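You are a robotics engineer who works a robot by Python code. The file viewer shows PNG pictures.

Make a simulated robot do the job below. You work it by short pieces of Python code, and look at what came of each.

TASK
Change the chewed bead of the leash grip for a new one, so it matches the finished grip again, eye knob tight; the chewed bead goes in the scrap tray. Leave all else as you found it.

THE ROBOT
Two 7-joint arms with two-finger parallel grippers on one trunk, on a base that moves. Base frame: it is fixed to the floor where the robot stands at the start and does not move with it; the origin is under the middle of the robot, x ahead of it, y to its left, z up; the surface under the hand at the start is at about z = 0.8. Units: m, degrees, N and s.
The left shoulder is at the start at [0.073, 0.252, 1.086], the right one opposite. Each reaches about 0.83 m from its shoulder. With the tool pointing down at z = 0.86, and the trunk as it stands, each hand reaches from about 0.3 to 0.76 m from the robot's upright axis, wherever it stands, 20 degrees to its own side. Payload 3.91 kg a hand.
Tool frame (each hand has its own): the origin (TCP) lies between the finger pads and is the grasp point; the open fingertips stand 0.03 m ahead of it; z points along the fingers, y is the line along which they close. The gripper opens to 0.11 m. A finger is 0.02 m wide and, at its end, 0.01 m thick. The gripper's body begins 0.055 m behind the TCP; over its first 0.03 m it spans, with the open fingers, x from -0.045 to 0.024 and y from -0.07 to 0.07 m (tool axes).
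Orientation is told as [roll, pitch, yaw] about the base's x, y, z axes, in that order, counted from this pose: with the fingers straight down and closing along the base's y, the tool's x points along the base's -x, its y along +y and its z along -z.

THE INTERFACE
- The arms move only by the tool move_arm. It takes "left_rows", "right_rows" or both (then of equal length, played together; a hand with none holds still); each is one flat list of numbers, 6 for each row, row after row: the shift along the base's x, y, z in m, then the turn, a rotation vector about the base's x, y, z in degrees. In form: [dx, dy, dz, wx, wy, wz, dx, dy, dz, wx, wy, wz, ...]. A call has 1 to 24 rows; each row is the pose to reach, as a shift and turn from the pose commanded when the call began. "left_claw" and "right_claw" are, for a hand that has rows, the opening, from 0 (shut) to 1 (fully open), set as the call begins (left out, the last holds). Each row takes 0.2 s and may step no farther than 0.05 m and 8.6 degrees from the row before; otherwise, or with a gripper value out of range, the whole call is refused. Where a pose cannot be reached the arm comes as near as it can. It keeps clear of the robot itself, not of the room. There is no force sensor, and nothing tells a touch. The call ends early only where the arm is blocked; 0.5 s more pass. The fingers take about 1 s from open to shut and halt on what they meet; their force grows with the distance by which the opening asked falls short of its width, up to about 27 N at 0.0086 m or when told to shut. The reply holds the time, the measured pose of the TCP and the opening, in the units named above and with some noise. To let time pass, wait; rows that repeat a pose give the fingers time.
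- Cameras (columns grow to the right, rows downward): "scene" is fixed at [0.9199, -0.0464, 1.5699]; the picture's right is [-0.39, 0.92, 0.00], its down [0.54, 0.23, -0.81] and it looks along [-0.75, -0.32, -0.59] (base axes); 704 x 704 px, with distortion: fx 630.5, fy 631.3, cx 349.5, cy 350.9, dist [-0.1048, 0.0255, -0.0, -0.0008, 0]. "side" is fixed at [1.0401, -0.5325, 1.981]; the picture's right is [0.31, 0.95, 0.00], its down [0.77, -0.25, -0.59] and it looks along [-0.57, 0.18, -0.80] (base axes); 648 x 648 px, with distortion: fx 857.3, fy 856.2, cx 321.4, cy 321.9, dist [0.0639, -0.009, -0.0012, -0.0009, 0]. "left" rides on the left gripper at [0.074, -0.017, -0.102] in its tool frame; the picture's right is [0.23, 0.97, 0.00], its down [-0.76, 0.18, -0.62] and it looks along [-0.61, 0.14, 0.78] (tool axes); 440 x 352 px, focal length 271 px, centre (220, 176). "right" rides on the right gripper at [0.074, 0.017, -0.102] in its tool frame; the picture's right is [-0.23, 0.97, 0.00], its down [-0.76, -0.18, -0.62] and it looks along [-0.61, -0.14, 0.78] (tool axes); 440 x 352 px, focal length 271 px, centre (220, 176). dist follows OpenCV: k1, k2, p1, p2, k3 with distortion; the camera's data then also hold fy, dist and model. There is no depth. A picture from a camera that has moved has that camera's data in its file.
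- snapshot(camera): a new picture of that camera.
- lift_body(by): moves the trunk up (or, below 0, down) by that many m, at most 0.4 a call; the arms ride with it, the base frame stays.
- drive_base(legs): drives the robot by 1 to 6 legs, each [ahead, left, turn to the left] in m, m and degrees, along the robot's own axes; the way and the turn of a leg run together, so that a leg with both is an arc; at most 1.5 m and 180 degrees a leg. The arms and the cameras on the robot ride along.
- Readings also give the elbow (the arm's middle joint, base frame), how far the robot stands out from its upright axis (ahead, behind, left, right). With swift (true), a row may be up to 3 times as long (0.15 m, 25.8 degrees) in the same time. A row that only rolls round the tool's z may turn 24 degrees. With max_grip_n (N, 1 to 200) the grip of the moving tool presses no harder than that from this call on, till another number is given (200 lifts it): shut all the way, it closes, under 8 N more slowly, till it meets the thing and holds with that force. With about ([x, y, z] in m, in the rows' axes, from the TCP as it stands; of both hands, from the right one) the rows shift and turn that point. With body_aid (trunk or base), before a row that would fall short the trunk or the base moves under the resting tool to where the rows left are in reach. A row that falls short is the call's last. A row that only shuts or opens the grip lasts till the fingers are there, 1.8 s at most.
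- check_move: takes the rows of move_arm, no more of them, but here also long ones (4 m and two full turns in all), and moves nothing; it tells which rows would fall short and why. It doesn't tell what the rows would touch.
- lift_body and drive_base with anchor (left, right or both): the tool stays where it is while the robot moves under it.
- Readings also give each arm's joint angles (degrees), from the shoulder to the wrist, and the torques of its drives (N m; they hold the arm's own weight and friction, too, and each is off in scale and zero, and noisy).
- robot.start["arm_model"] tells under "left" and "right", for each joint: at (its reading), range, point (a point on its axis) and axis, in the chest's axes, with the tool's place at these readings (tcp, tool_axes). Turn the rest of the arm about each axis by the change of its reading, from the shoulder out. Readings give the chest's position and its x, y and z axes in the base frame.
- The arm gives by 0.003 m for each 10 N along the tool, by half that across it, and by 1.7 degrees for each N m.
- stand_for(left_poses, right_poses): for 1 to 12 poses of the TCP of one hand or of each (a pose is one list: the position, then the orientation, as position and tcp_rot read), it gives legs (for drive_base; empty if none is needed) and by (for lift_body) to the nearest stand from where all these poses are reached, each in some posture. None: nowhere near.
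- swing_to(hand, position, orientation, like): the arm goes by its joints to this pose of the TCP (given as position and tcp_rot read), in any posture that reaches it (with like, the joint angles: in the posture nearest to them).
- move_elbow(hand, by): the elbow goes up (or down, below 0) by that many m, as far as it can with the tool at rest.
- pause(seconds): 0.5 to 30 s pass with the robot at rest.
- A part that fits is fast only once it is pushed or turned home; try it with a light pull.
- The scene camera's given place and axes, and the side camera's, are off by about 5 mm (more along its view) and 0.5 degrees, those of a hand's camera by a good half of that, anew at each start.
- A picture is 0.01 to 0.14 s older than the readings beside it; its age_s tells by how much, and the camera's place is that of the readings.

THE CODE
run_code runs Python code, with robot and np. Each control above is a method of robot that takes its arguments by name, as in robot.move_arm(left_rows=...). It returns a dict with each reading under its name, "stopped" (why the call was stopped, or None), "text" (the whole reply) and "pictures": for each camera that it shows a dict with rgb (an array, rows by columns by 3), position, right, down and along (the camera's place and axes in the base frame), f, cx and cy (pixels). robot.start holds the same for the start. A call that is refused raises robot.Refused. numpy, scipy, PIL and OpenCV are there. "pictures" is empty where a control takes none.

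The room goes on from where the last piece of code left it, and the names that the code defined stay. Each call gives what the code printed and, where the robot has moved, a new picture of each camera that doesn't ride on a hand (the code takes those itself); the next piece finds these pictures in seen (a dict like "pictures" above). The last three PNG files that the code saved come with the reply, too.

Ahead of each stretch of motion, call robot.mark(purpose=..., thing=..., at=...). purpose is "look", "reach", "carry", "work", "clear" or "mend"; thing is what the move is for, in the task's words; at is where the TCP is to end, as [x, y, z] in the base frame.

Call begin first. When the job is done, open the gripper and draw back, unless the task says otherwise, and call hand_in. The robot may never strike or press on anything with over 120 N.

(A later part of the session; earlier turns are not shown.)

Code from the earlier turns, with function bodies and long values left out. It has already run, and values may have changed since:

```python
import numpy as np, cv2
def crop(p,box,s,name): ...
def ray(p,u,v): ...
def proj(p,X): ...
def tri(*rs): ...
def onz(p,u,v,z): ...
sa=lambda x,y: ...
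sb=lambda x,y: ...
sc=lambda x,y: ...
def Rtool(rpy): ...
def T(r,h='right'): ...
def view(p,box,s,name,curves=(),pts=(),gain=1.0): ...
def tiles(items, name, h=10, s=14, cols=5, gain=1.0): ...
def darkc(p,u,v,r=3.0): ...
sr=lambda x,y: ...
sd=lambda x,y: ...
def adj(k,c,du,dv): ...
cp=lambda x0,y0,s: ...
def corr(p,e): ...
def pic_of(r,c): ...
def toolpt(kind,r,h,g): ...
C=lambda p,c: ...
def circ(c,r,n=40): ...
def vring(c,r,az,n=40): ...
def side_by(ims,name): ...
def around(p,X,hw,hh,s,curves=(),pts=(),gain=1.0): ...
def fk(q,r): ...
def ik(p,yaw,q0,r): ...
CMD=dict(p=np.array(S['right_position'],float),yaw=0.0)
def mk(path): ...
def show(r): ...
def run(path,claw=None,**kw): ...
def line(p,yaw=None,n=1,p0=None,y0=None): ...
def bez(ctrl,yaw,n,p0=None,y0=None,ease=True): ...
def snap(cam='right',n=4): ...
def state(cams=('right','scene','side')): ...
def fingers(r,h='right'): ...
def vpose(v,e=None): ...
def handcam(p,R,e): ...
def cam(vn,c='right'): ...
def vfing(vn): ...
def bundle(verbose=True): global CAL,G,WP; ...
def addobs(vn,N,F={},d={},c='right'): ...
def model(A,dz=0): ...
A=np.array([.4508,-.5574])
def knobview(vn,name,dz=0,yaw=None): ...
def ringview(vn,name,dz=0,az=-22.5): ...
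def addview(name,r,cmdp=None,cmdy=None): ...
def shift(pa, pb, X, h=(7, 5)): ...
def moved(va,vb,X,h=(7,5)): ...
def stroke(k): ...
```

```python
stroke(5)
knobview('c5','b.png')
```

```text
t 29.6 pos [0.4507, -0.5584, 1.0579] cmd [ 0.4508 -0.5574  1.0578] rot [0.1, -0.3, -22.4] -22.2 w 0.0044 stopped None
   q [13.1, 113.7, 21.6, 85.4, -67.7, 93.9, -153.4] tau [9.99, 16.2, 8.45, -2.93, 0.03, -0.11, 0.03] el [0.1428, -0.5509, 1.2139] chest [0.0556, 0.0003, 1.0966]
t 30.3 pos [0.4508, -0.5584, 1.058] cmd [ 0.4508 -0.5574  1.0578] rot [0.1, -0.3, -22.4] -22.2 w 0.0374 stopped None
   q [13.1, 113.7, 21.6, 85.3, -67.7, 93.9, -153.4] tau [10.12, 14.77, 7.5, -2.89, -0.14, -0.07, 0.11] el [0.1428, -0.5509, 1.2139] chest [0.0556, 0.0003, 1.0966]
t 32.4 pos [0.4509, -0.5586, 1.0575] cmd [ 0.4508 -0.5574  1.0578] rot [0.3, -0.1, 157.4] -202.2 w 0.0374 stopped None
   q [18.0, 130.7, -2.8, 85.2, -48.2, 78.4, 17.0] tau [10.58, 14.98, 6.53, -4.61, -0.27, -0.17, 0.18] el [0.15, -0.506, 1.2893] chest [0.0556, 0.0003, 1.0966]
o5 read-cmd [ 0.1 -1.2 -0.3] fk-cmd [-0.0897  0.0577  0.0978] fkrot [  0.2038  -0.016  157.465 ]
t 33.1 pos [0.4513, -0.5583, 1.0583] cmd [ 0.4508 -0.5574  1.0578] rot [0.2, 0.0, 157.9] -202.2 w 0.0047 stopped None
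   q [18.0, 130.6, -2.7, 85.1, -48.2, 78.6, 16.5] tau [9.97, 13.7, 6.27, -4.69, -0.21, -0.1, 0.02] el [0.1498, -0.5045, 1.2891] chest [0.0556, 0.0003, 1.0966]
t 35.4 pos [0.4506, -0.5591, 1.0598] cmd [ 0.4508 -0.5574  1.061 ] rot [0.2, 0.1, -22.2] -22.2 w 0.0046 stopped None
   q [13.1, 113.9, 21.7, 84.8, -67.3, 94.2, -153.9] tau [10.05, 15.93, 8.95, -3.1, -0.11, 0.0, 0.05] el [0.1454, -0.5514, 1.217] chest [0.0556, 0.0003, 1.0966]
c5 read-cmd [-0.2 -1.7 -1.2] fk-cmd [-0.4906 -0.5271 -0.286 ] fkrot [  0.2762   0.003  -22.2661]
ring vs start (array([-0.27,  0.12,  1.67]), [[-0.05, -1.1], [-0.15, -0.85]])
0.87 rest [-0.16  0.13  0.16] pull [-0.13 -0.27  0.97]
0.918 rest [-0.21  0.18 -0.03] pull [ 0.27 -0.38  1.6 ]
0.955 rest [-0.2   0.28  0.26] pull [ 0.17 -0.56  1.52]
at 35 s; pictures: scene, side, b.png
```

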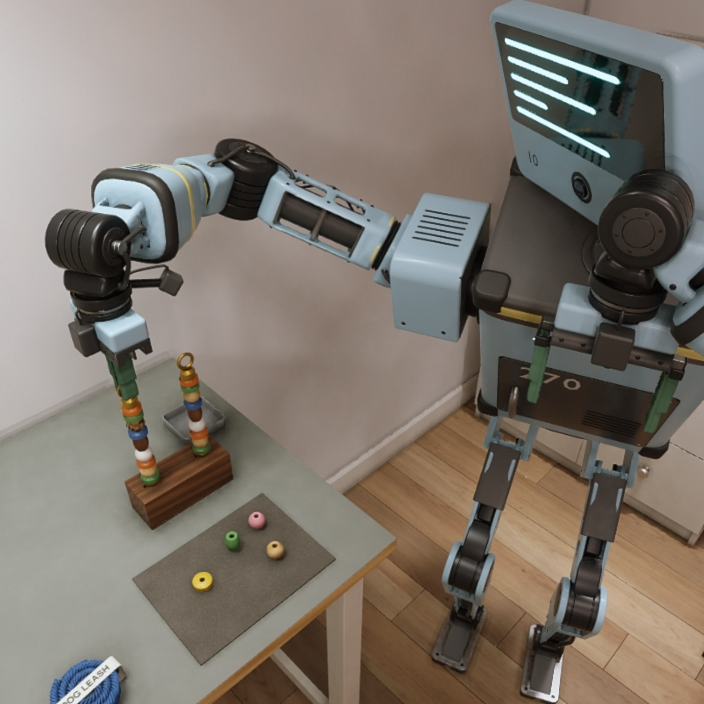

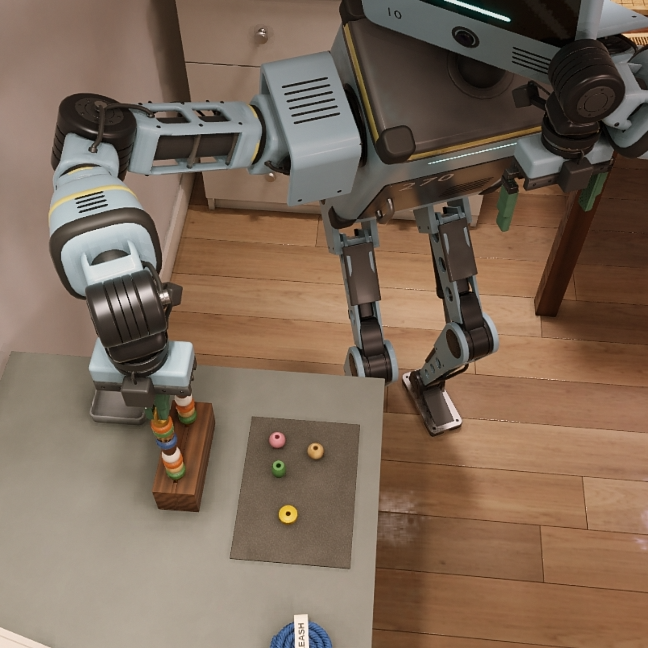

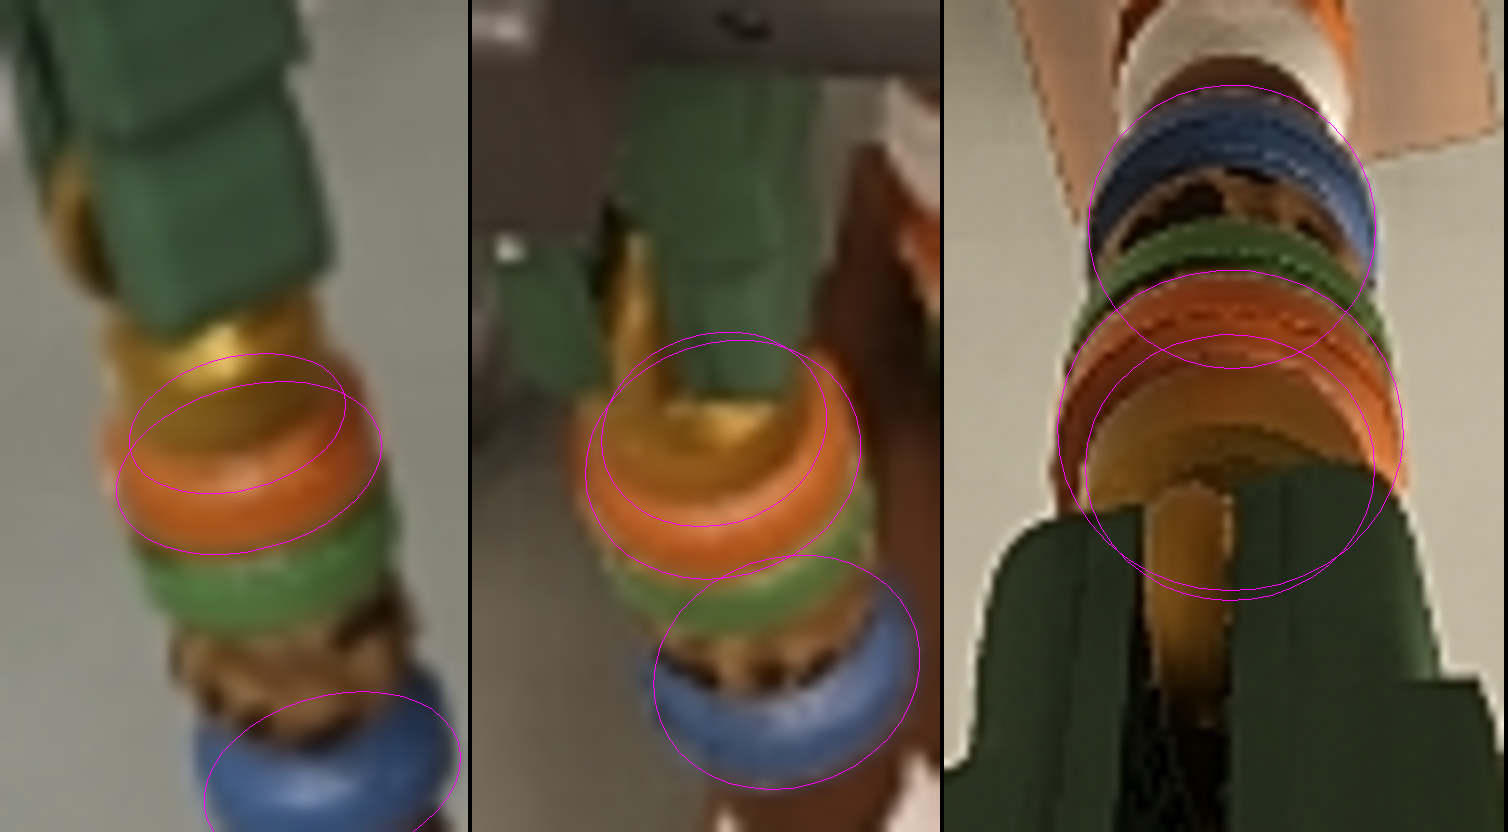

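```python
stroke(6)
knobview('c6','b.png')
```

```text
t 35.7 pos [0.4512, -0.5581, 1.0585] cmd [ 0.4508 -0.5574  1.0583] rot [0.2, 0.1, -22.3] -22.2 w 0.0046 stopped None
   q [13.0, 113.8, 21.7, 85.0, -67.4, 94.1, -153.7] tau [9.48, 15.95, 7.65, -2.45, -0.13, -0.09, 0.09] el [0.1441, -0.5535, 1.2154] chest [0.0556, 0.0002, 1.0966]
t 36.5 pos [0.4512, -0.558, 1.0586] cmd [ 0.4508 -0.5574  1.0583] rot [0.2, 0.0, -22.3] -22.2 w 0.0376 stopped None
   q [13.0, 113.9, 21.6, 85.0, -67.4, 94.1, -153.7] tau [9.7, 14.81, 8.05, -3.08, -0.16, -0.13, 0.05] el [0.1441, -0.5535, 1.2154] chest [0.0556, 0.0003, 1.0966]
t 38.6 pos [0.4514, -0.5578, 1.0586] cmd [ 0.4508 -0.5574  1.0583] rot [0.0, -0.1, 157.5] -202.2 w 0.0376 stopped None
   q [18.3, 129.6, -1.7, 85.0, -49.2, 79.5, 17.5] tau [10.45, 14.01, 6.14, -4.18, -0.27, -0.22, 0.12] el [0.1492, -0.5094, 1.2849] chest [0.0558, 0.0004, 1.0962]
o6 read-cmd [ 0.6 -0.4  0.3] fk-cmd [-0.5107 -0.1484  0.7429] fkrot [ -0.1008  -0.0823 157.4595]
t 39.3 pos [0.4513, -0.5579, 1.0587] cmd [ 0.4508 -0.5574  1.0583] rot [0.0, 0.0, 158.0] -202.2 w 0.0048 stopped None
   q [18.3, 129.5, -1.5, 85.0, -49.3, 79.6, 17.1] tau [9.71, 13.95, 6.67, -4.54, -0.22, -0.15, 0.04] el [0.1474, -0.5055, 1.2829] chest [0.0557, 0.0003, 1.0963]
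t 41.6 pos [0.4512, -0.5586, 1.0613] cmd [ 0.4508 -0.5574  1.0615] rot [0.2, -0.1, -22.1] -22.2 w 0.0047 stopped None
   q [12.9, 113.7, 22.3, 84.8, -67.6, 94.6, -153.9] tau [9.62, 16.05, 8.69, -3.18, -0.01, 0.03, 0.09] el [0.1443, -0.5505, 1.2137] chest [0.0557, 0.0002, 1.0962]
c6 read-cmd [ 0.4 -1.2 -0.2] fk-cmd [-0.6247 -0.4899 -0.5555] fkrot [  0.2024   0.0358 -22.1199]
ring vs start (array([-0.08, -0.08,  2.24]), [[-0.35, -1.4], [-0.35, -0.9]])
0.87 rest [ 0.02 -0.06  0.09] pull [-0.04  0.05  1.34]
0.918 rest [-0.06 -0.07 -0.08] pull [ 0.07 -0.15  1.46]
0.955 rest [0.04 0.1  0.27] pull [-0.08 -0.39  1.36]
at 42 s; pictures: scene, side, b.png
```

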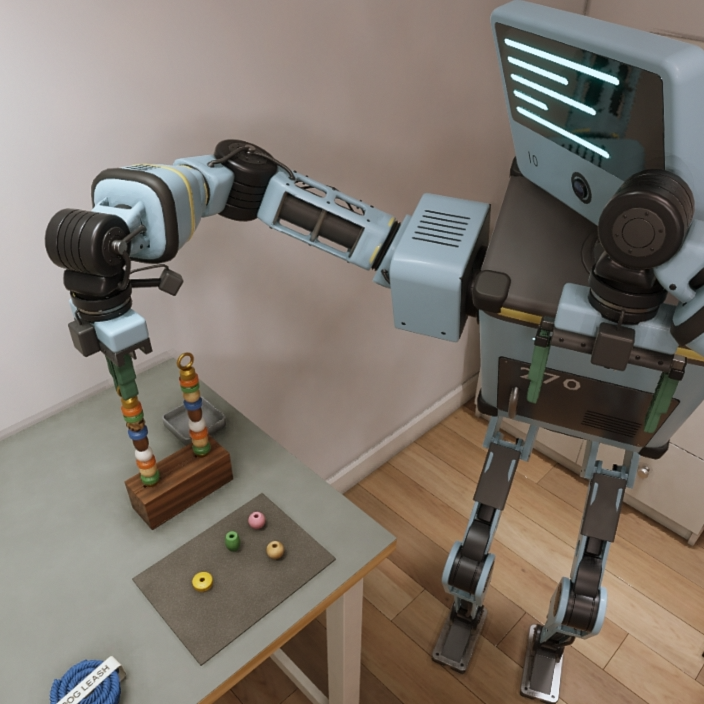

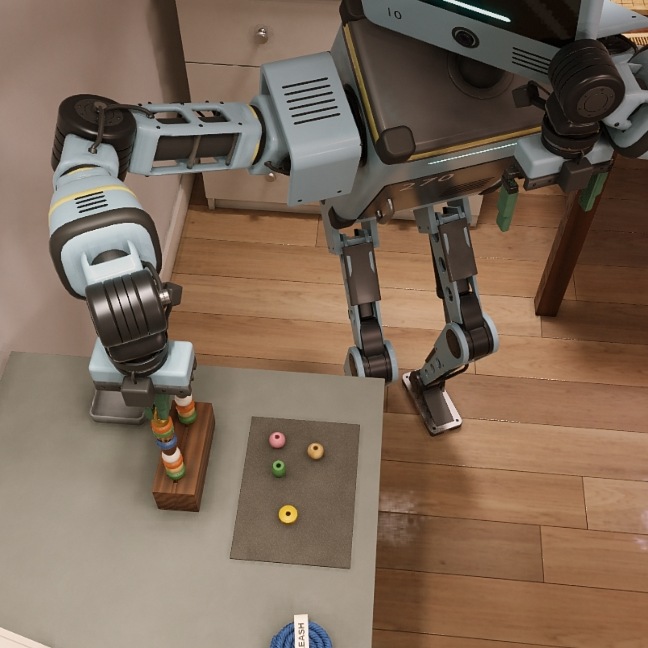

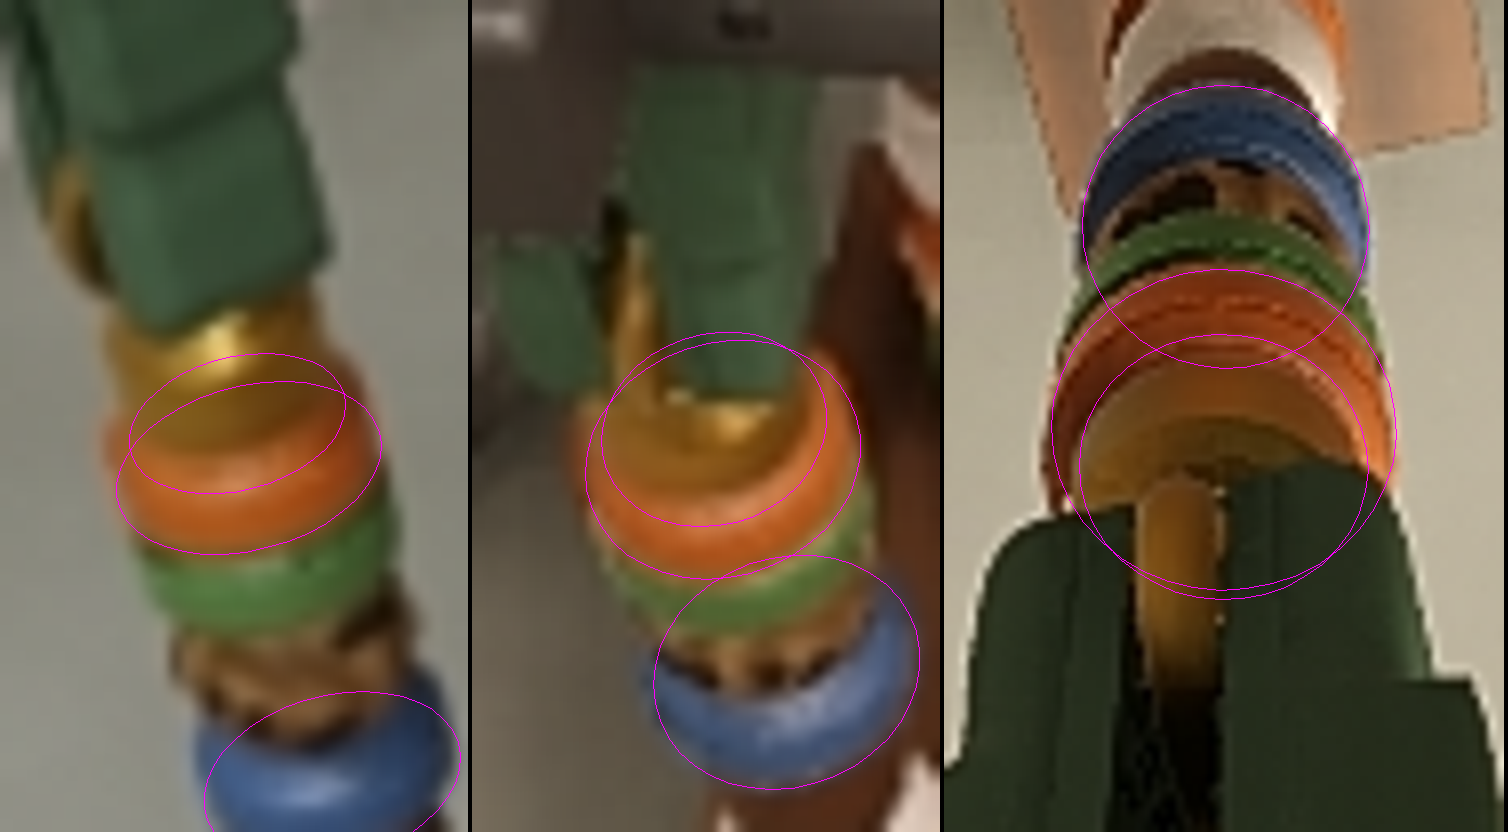

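```python
def pullz(k): return np.mean([moved(f'o{k}',f'c{k}',np.array([*A,z]),(10,7))[0][2] for z in(.918,.955)])
for k in (7,8):
    stroke(k)
    if pullz(k)<0.7: break
print('last',k,pullz(k))
knobview(f'c{k}','b.png');ringview(f'o{k}','a.png')
```

```text
t 41.9 pos [0.4504, -0.5593, 1.0595] cmd [ 0.4508 -0.5574  1.0588] rot [0.2, -0.1, -22.2] -22.2 w 0.0047 stopped None
   q [12.8, 113.7, 22.3, 84.9, -67.7, 94.4, -153.8] tau [9.41, 15.43, 7.72, -2.7, -0.17, -0.2, 0.12] el [0.1443, -0.5505, 1.2137] chest [0.0557, 0.0003, 1.0963]
t 42.7 pos [0.4504, -0.5592, 1.0595] cmd [ 0.4508 -0.5574  1.0588] rot [0.2, -0.1, -22.2] -22.2 w 0.0374 stopped None
   q [12.8, 113.7, 22.2, 84.9, -67.7, 94.4, -153.8] tau [10.1, 14.96, 8.41, -2.75, -0.14, -0.07, 0.06] el [0.1443, -0.5505, 1.2137] chest [0.0557, 0.0003, 1.0962]
t 44.8 pos [0.4504, -0.5574, 1.0592] cmd [ 0.4508 -0.5574  1.0588] rot [-0.1, -0.2, 157.8] -202.2 w 0.0374 stopped None
   q [18.0, 128.9, -0.9, 84.9, -49.9, 80.0, 17.6] tau [10.62, 15.05, 6.11, -4.47, -0.16, -0.1, 0.0] el [0.146, -0.5088, 1.2829] chest [0.0555, 0.0003, 1.0968]
o7 read-cmd [-0.4  0.   0.4] fk-cmd [-0.4669 -0.1872 -0.6805] fkrot [ -0.1768  -0.2513 157.7559]
t 45.5 pos [0.4503, -0.5574, 1.0594] cmd [ 0.4508 -0.5574  1.0588] rot [0.1, 0.2, 157.8] -202.2 w 0.0043 stopped None
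   q [18.3, 129.0, -1.0, 85.2, -50.2, 79.7, 17.8] tau [10.84, 14.54, 6.26, -4.47, -0.19, -0.16, 0.11] el [0.1468, -0.5138, 1.2858] chest [0.0556, 0.0003, 1.0968]
t 47.7 pos [0.4511, -0.5586, 1.0613] cmd [ 0.4508 -0.5574  1.062 ] rot [0.3, 0.1, -22.1] -22.2 w 0.0043 stopped None
   q [12.5, 113.7, 22.7, 84.7, -67.7, 94.7, -153.9] tau [10.94, 15.53, 9.07, -2.99, -0.28, -0.14, -0.01] el [0.1484, -0.5528, 1.2164] chest [0.0556, 0.0002, 1.0968]
c7 read-cmd [ 0.3 -1.2 -0.7] fk-cmd [-0.1006 -0.2799 -0.4643] fkrot [  0.1413   0.063  -22.0673]
ring vs start (array([ 0.14, -0.06,  2.64]), [[-0.5, -1.55], [-0.35, -0.9]])
0.87 rest [ 0.09 -0.09 -0.01] pull [-0.11  0.12  2.26]
0.918 rest [ 0.03 -0.08 -0.02] pull [ 0.01 -0.    2.45]
0.955 rest [0.12 0.08 0.25] pull [-0.06 -0.17  2.45]
t 48.1 pos [0.4517, -0.5581, 1.0581] cmd [ 0.4508 -0.5574  1.0593] rot [0.2, 0.1, -22.2] -22.2 w 0.0043 stopped None
   q [12.4, 113.6, 22.6, 84.9, -67.8, 94.5, -153.7] tau [10.62, 15.83, 8.37, -3.19, -0.13, -0.05, 0.06] el [0.1447, -0.552, 1.2164] chest [0.0556, 0.0002, 1.0969]
t 48.9 pos [0.4518, -0.5581, 1.0581] cmd [ 0.4508 -0.5574  1.0593] rot [0.2, 0.1, -22.2] -22.2 w 0.0375 stopped None
   q [12.4, 113.6, 22.6, 84.8, -67.8, 94.5, -153.7] tau [9.52, 15.77, 8.19, -2.7, -0.18, -0.09, 0.1] el [0.1447, -0.552, 1.2164] chest [0.0556, 0.0003, 1.0968]
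t 50.9 pos [0.4516, -0.5578, 1.0584] cmd [ 0.4508 -0.5574  1.0593] rot [-0.2, 0.0, 157.6] -202.2 w 0.0375 stopped None
   q [18.3, 128.8, -0.7, 84.9, -50.1, 80.2, 17.9] tau [10.12, 15.27, 6.28, -4.73, -0.06, -0.18, 0.01] el [0.1466, -0.5132, 1.2829] chest [0.0557, 0.0004, 1.0962]
o8 read-cmd [ 0.8 -0.4 -0.9] fk-cmd [-0.2495  0.019   0.2918] fkrot [ -0.1924  -0.0486 157.591 ]
t 51.7 pos [0.4516, -0.558, 1.0584] cmd [ 0.4508 -0.5574  1.0593] rot [-0.2, 0.0, 157.6] -202.2 w 0.0047 stopped None
   q [18.3, 128.8, -0.7, 84.9, -50.1, 80.2, 17.9] tau [9.92, 14.32, 6.7, -4.43, -0.17, -0.14, 0.05] el [0.1466, -0.5132, 1.2829] chest [0.0557, 0.0003, 1.0962]
t 53.9 pos [0.4514, -0.5574, 1.0607] cmd [ 0.4508 -0.5574  1.0625] rot [0.1, 0.0, -22.1] -22.2 w 0.0046 stopped None
   q [12.4, 113.7, 23.0, 84.7, -67.8, 94.8, -153.8] tau [10.86, 15.45, 8.87, -2.92, -0.26, -0.09, 0.05] el [0.1457, -0.5528, 1.2174] chest [0.0558, 0.0002, 1.0962]
c8 read-cmd [ 0.6  0.  -1.8] fk-cmd [ 0.4556  0.1387 -0.9333] fkrot [  0.0911   0.0042 -22.0609]
ring vs start (array([0.22, 0.01, 3.18]), [[-0.6, -1.8], [-0.35, -1.1]])
0.87 rest [ 0.09 -0.09 -0.01] pull [0.23 0.07 1.42]
0.918 rest [ 0.18 -0.03  0.05] pull [ 0.22 -0.08  1.25]
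0.955 rest [0.2  0.06 0.23] pull [ 0.22 -0.19  1.28]
last 8 1.2650000000000001
at 54 s; pictures: scene, side, b.png, a.png
```

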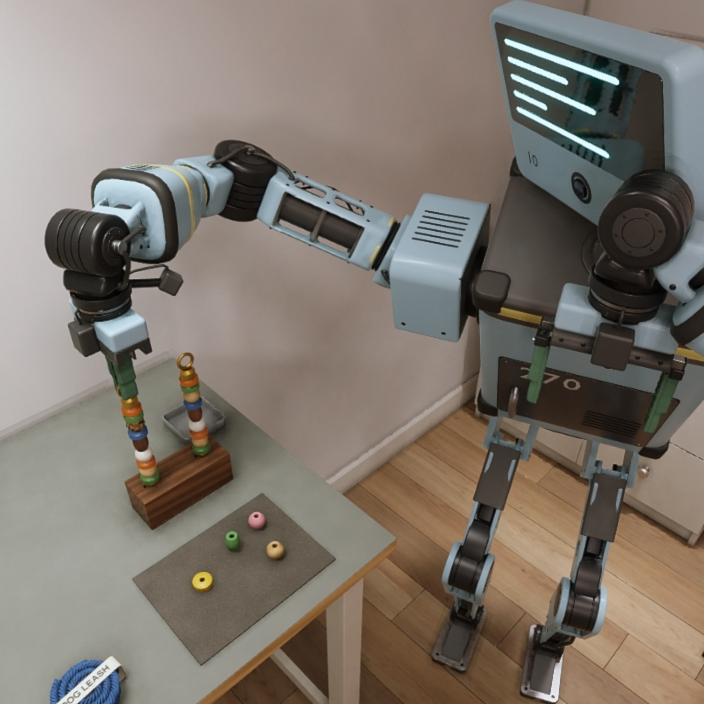

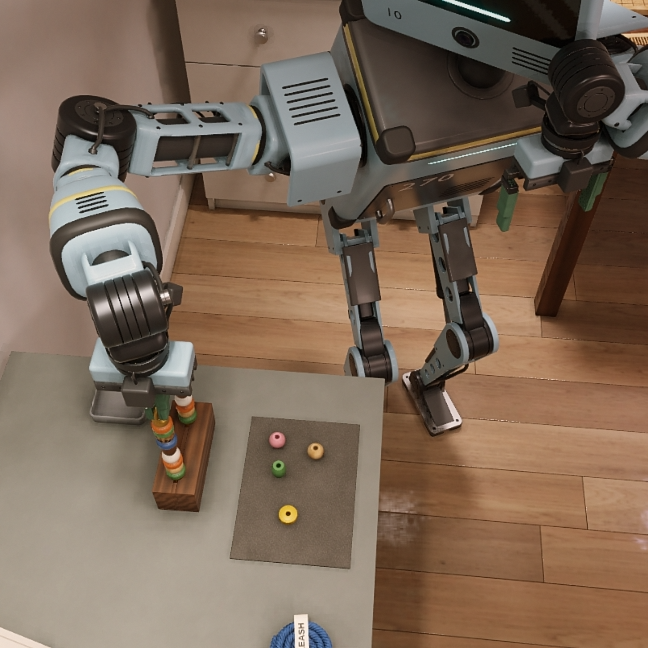

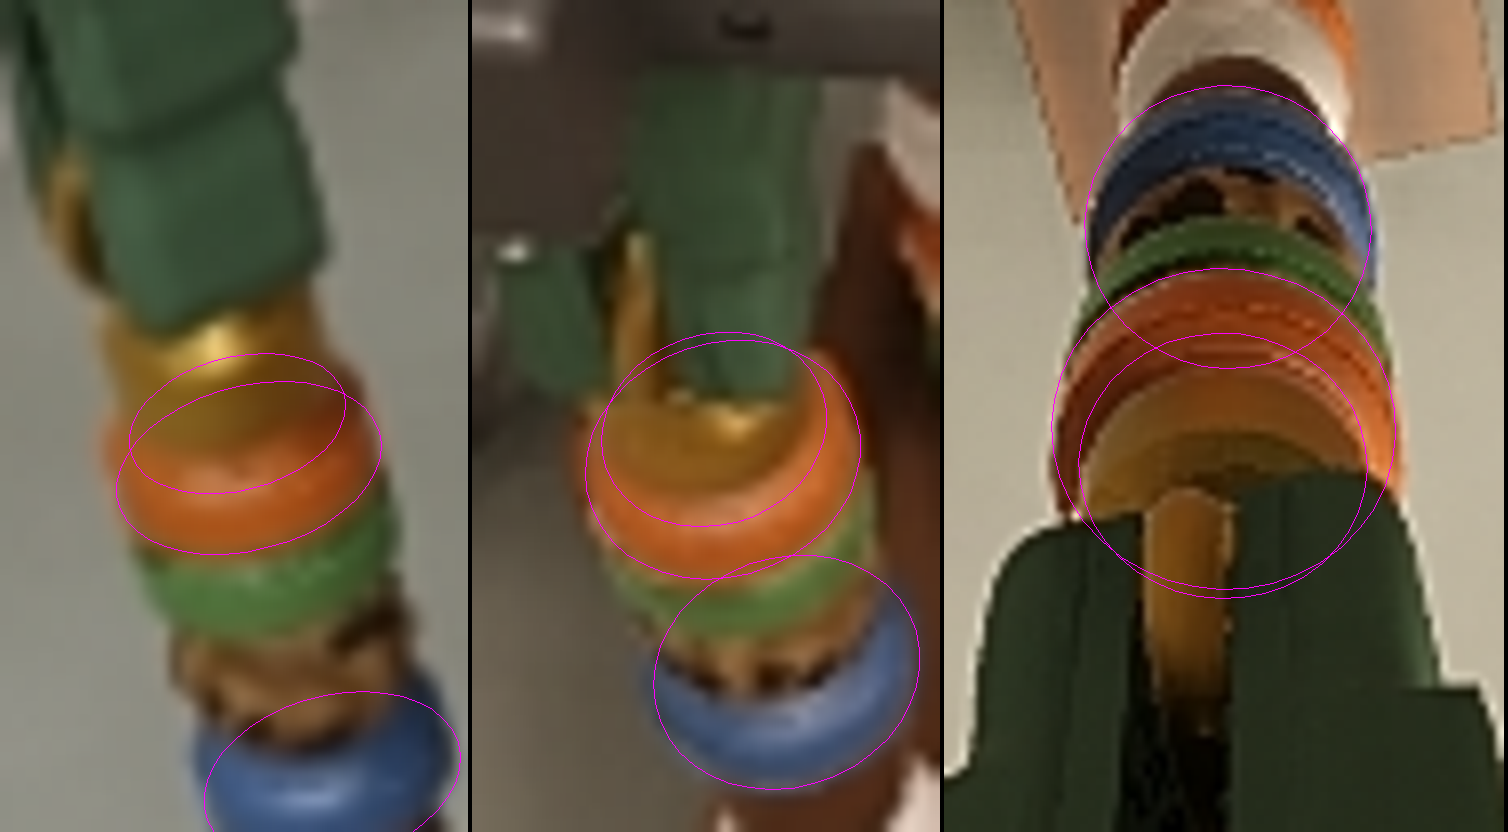

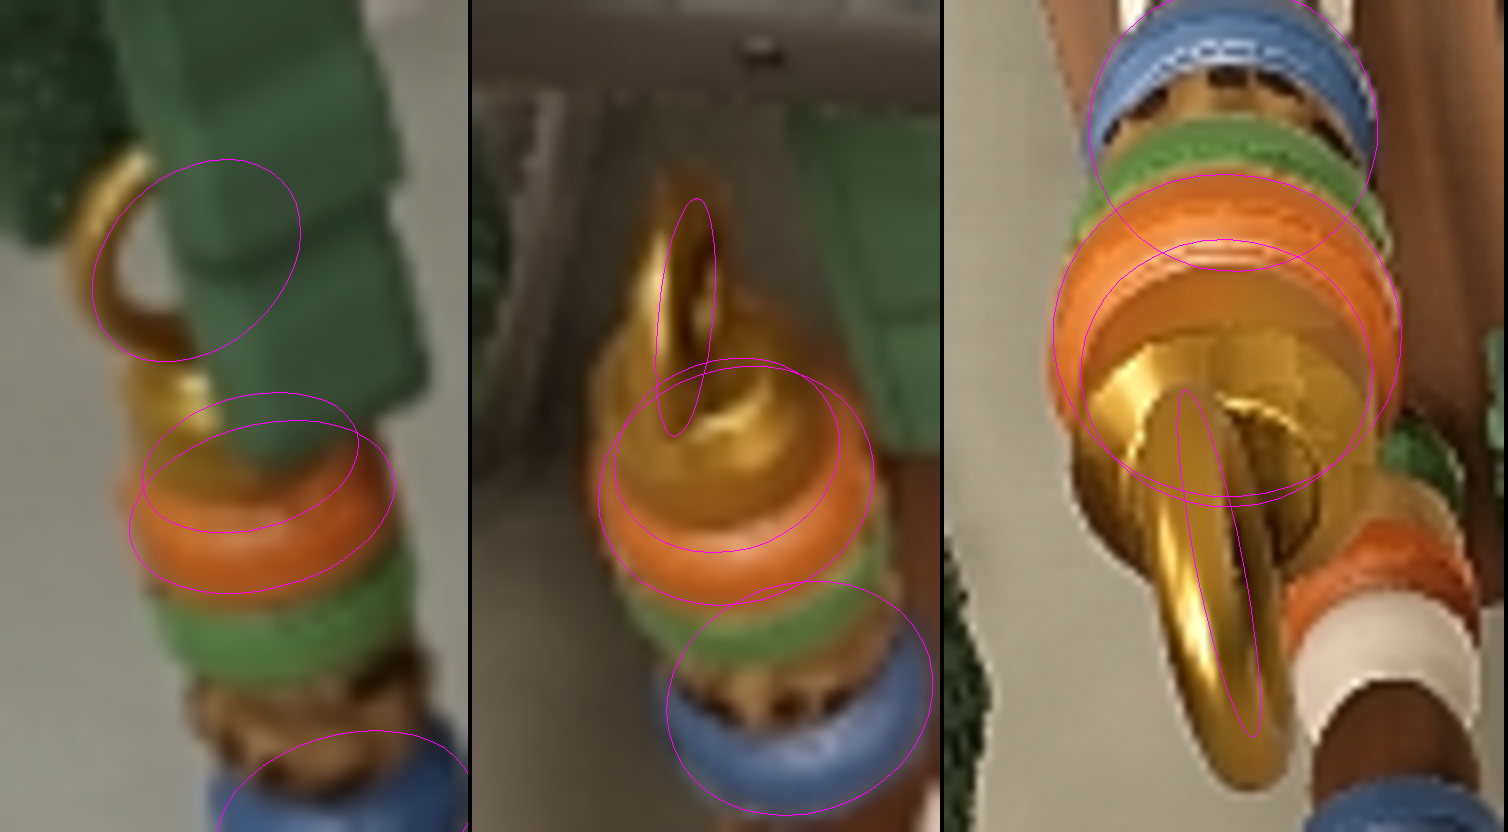

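```python
for k in (9,10,11):
    stroke(k)
    if pullz(k)<0.7: break
print('last',k,pullz(k))
knobview(f'c{k}','b.png');ringview(f'o{k}','a.png')
```

```text
t 54.3 pos [0.4519, -0.5577, 1.0613] cmd [ 0.4508 -0.5574  1.0598] rot [0.0, 0.1, -22.1] -22.2 w 0.0046 stopped None
   q [12.3, 113.6, 22.9, 84.8, -67.9, 94.7, -153.7] tau [9.84, 15.26, 8.42, -2.75, -0.15, -0.11, 0.07] el [0.1457, -0.5528, 1.2174] chest [0.0557, 0.0003, 1.0962]
t 55.1 pos [0.4519, -0.5578, 1.0614] cmd [ 0.4508 -0.5574  1.0598] rot [0.0, 0.0, -22.1] -22.2 w 0.0376 stopped None
   q [12.3, 113.6, 22.9, 84.8, -67.9, 94.7, -153.7] tau [9.94, 15.43, 7.7, -2.41, -0.22, -0.13, 0.09] el [0.1457, -0.5528, 1.2174] chest [0.0557, 0.0003, 1.0962]
t 57.1 pos [0.4518, -0.5577, 1.0614] cmd [ 0.4508 -0.5574  1.0598] rot [0.0, 0.1, 157.6] -202.2 w 0.0376 stopped None
   q [18.2, 128.5, -0.2, 84.9, -50.7, 80.4, 18.3] tau [9.66, 14.33, 6.77, -4.28, -0.23, -0.15, 0.07] el [0.1483, -0.5114, 1.2817] chest [0.0556, 0.0004, 1.0968]
o9 read-cmd [ 1.  -0.3  1.6] fk-cmd [ 0.2957 -0.1017  0.6624] fkrot [ -0.0294   0.1129 157.5342]
t 57.9 pos [0.4519, -0.5579, 1.0612] cmd [ 0.4508 -0.5574  1.0598] rot [0.0, 0.1, 157.6] -202.2 w 0.0046 stopped None
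   q [18.2, 128.5, -0.2, 84.9, -50.8, 80.4, 18.3] tau [9.9, 14.91, 6.97, -4.58, -0.21, -0.16, 0.1] el [0.1483, -0.5114, 1.2817] chest [0.0556, 0.0003, 1.0968]
t 60.2 pos [0.452, -0.558, 1.0628] cmd [ 0.4508 -0.5574  1.063 ] rot [-0.1, 0.0, -22.3] -22.2 w 0.0046 stopped None
   q [12.5, 113.7, 23.0, 84.8, -67.9, 94.9, -153.5] tau [10.54, 15.61, 8.35, -2.46, -0.13, -0.02, 0.11] el [0.1461, -0.5506, 1.2122] chest [0.0556, 0.0003, 1.0968]
c9 read-cmd [ 1.2 -0.6 -0.2] fk-cmd [-0.0772  0.3678  0.0042] fkrot [ -0.0161  -0.0574 -22.2756]
ring vs start (array([ 0.39, -0.  ,  3.73]), [[-0.75, -2.1], [-0.4, -1.15]])
0.87 rest [ 0.21 -0.19 -0.05] pull [-0.2   0.02 -0.15]
0.918 rest [ 0.35 -0.06  0.1 ] pull [-0.23 -0.03 -0.05]
0.955 rest [0.27 0.04 0.22] pull [-0.22 -0.03 -0.04]
last 9 -0.045
at 60 s; pictures: scene, side, b.png, a.png
```

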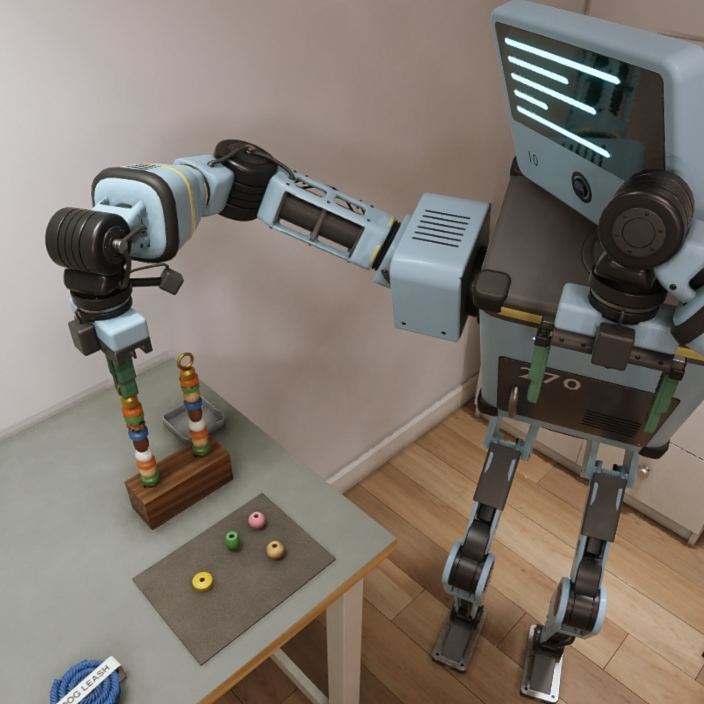

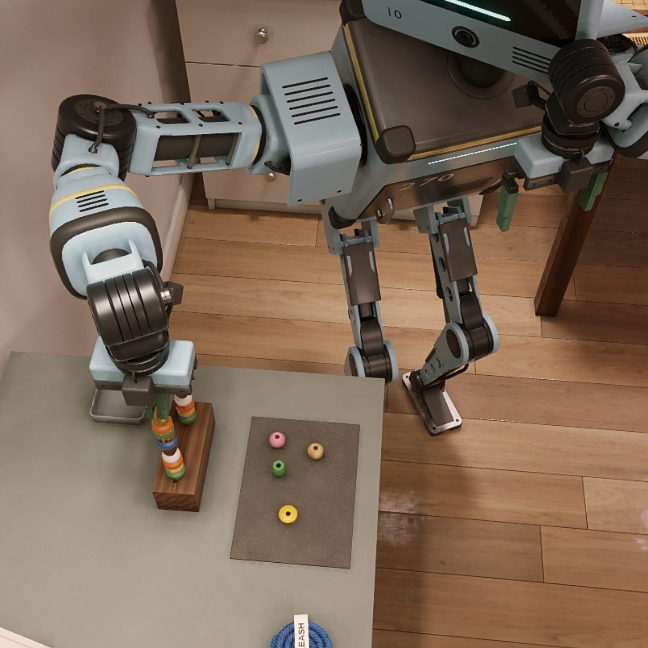

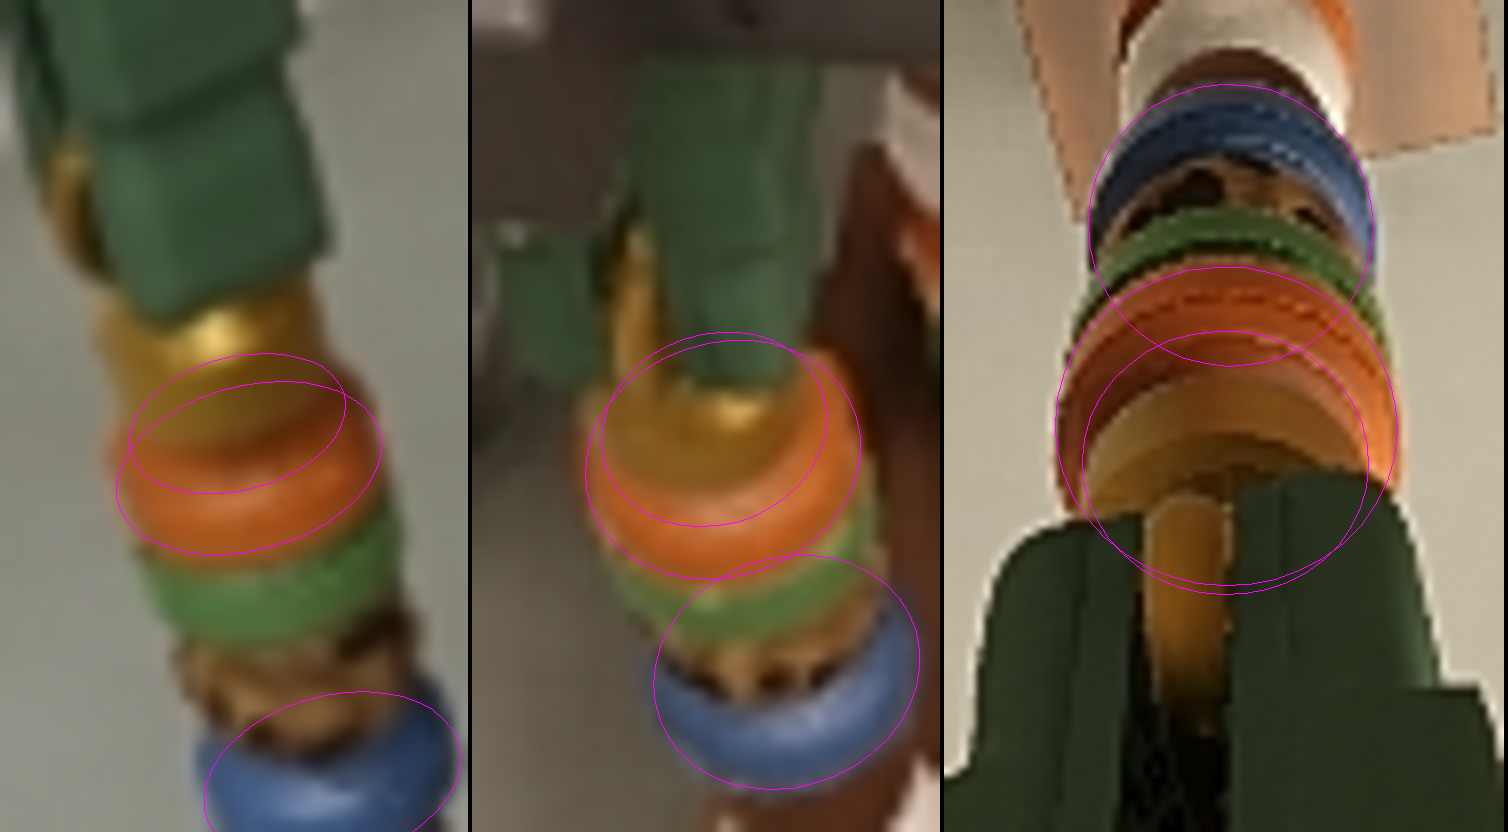

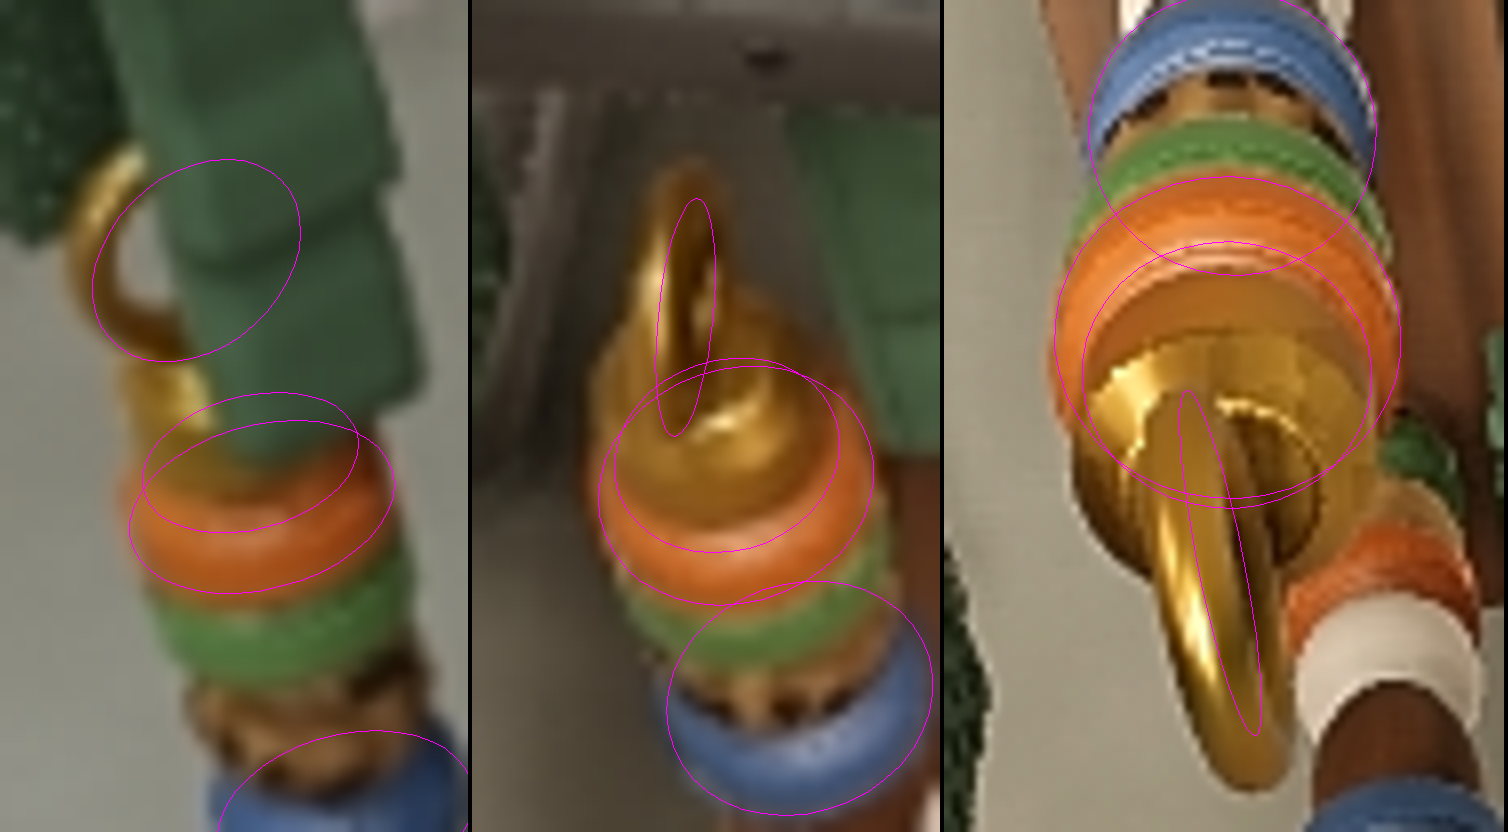

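```python
robot.mark(purpose='carry',thing='eye knob: off the rod and onto the mat',at=[.56,-.36,.849])
run(line([*A,1.072],n=2))
addview('k1',state(('right','scene','side')))
d=moved('c9','k1',np.array([*A,.918]),(10,7));print(d)
assert abs(d[0][2])<.6
run(bez([[*A,1.10]],-22.2,3))
addview('k2',state())
def rodview(vn,name,z=1.01,m=None,g=1.3):
    m=m or []
    side_by([around(cam(vn,'scene'),[*A,z+.01],18,36,12,m,gain=1.1),around(cam(vn,'side'),[*A,z+.01],18,36,12,m,gain=1.1),around(cam(vn),[*A,z+.005],32,48,9,m,gain=g)],name)
rodview('k2','a.png');rodview('k2','b.png',m=[circ([*A,1.003],.0135),circ([*A,1.009],.003),circ([*A,1.015],.003)])
```

```text
t 61.0 pos [0.4499, -0.5572, 1.0714] cmd [ 0.4508 -0.5574  1.072 ] rot [0.0, 0.0, -22.3] -22.2 w 0.0046 stopped None
   q [12.8, 114.5, 23.4, 83.9, -67.2, 95.8, -154.0] tau [10.15, 15.71, 8.25, -2.7, -0.06, -0.09, 0.05] el [0.1464, -0.5496, 1.2183] chest [0.0556, 0.0003, 1.0968]
k1 read-cmd [-0.9  0.2 -0.6] fk-cmd [-0.0594  0.7377  0.9627] fkrot [  0.0273  -0.0999 -22.1341]
(array([-0.,  0., -0.]), [[-0.0, -0.0], [-0.0, -0.0]])
t 62.0 pos [0.4517, -0.5573, 1.1007] cmd [ 0.4508 -0.5574  1.1   ] rot [0.0, -0.1, -22.3] -22.2 w 0.0046 stopped None
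   q [13.4, 116.9, 24.5, 80.9, -65.3, 98.5, -155.3] tau [9.85, 15.7, 7.87, -3.42, -0.09, -0.08, 0.03] el [0.1473, -0.5418, 1.2316] chest [0.0556, 0.0004, 1.0968]
k2 read-cmd [0.9 0.1 0.7] fk-cmd [-0.6765  0.909   1.0923] fkrot [  0.0182  -0.0802 -22.1374]
at 62 s; pictures: scene, side, a.png, b.png
```

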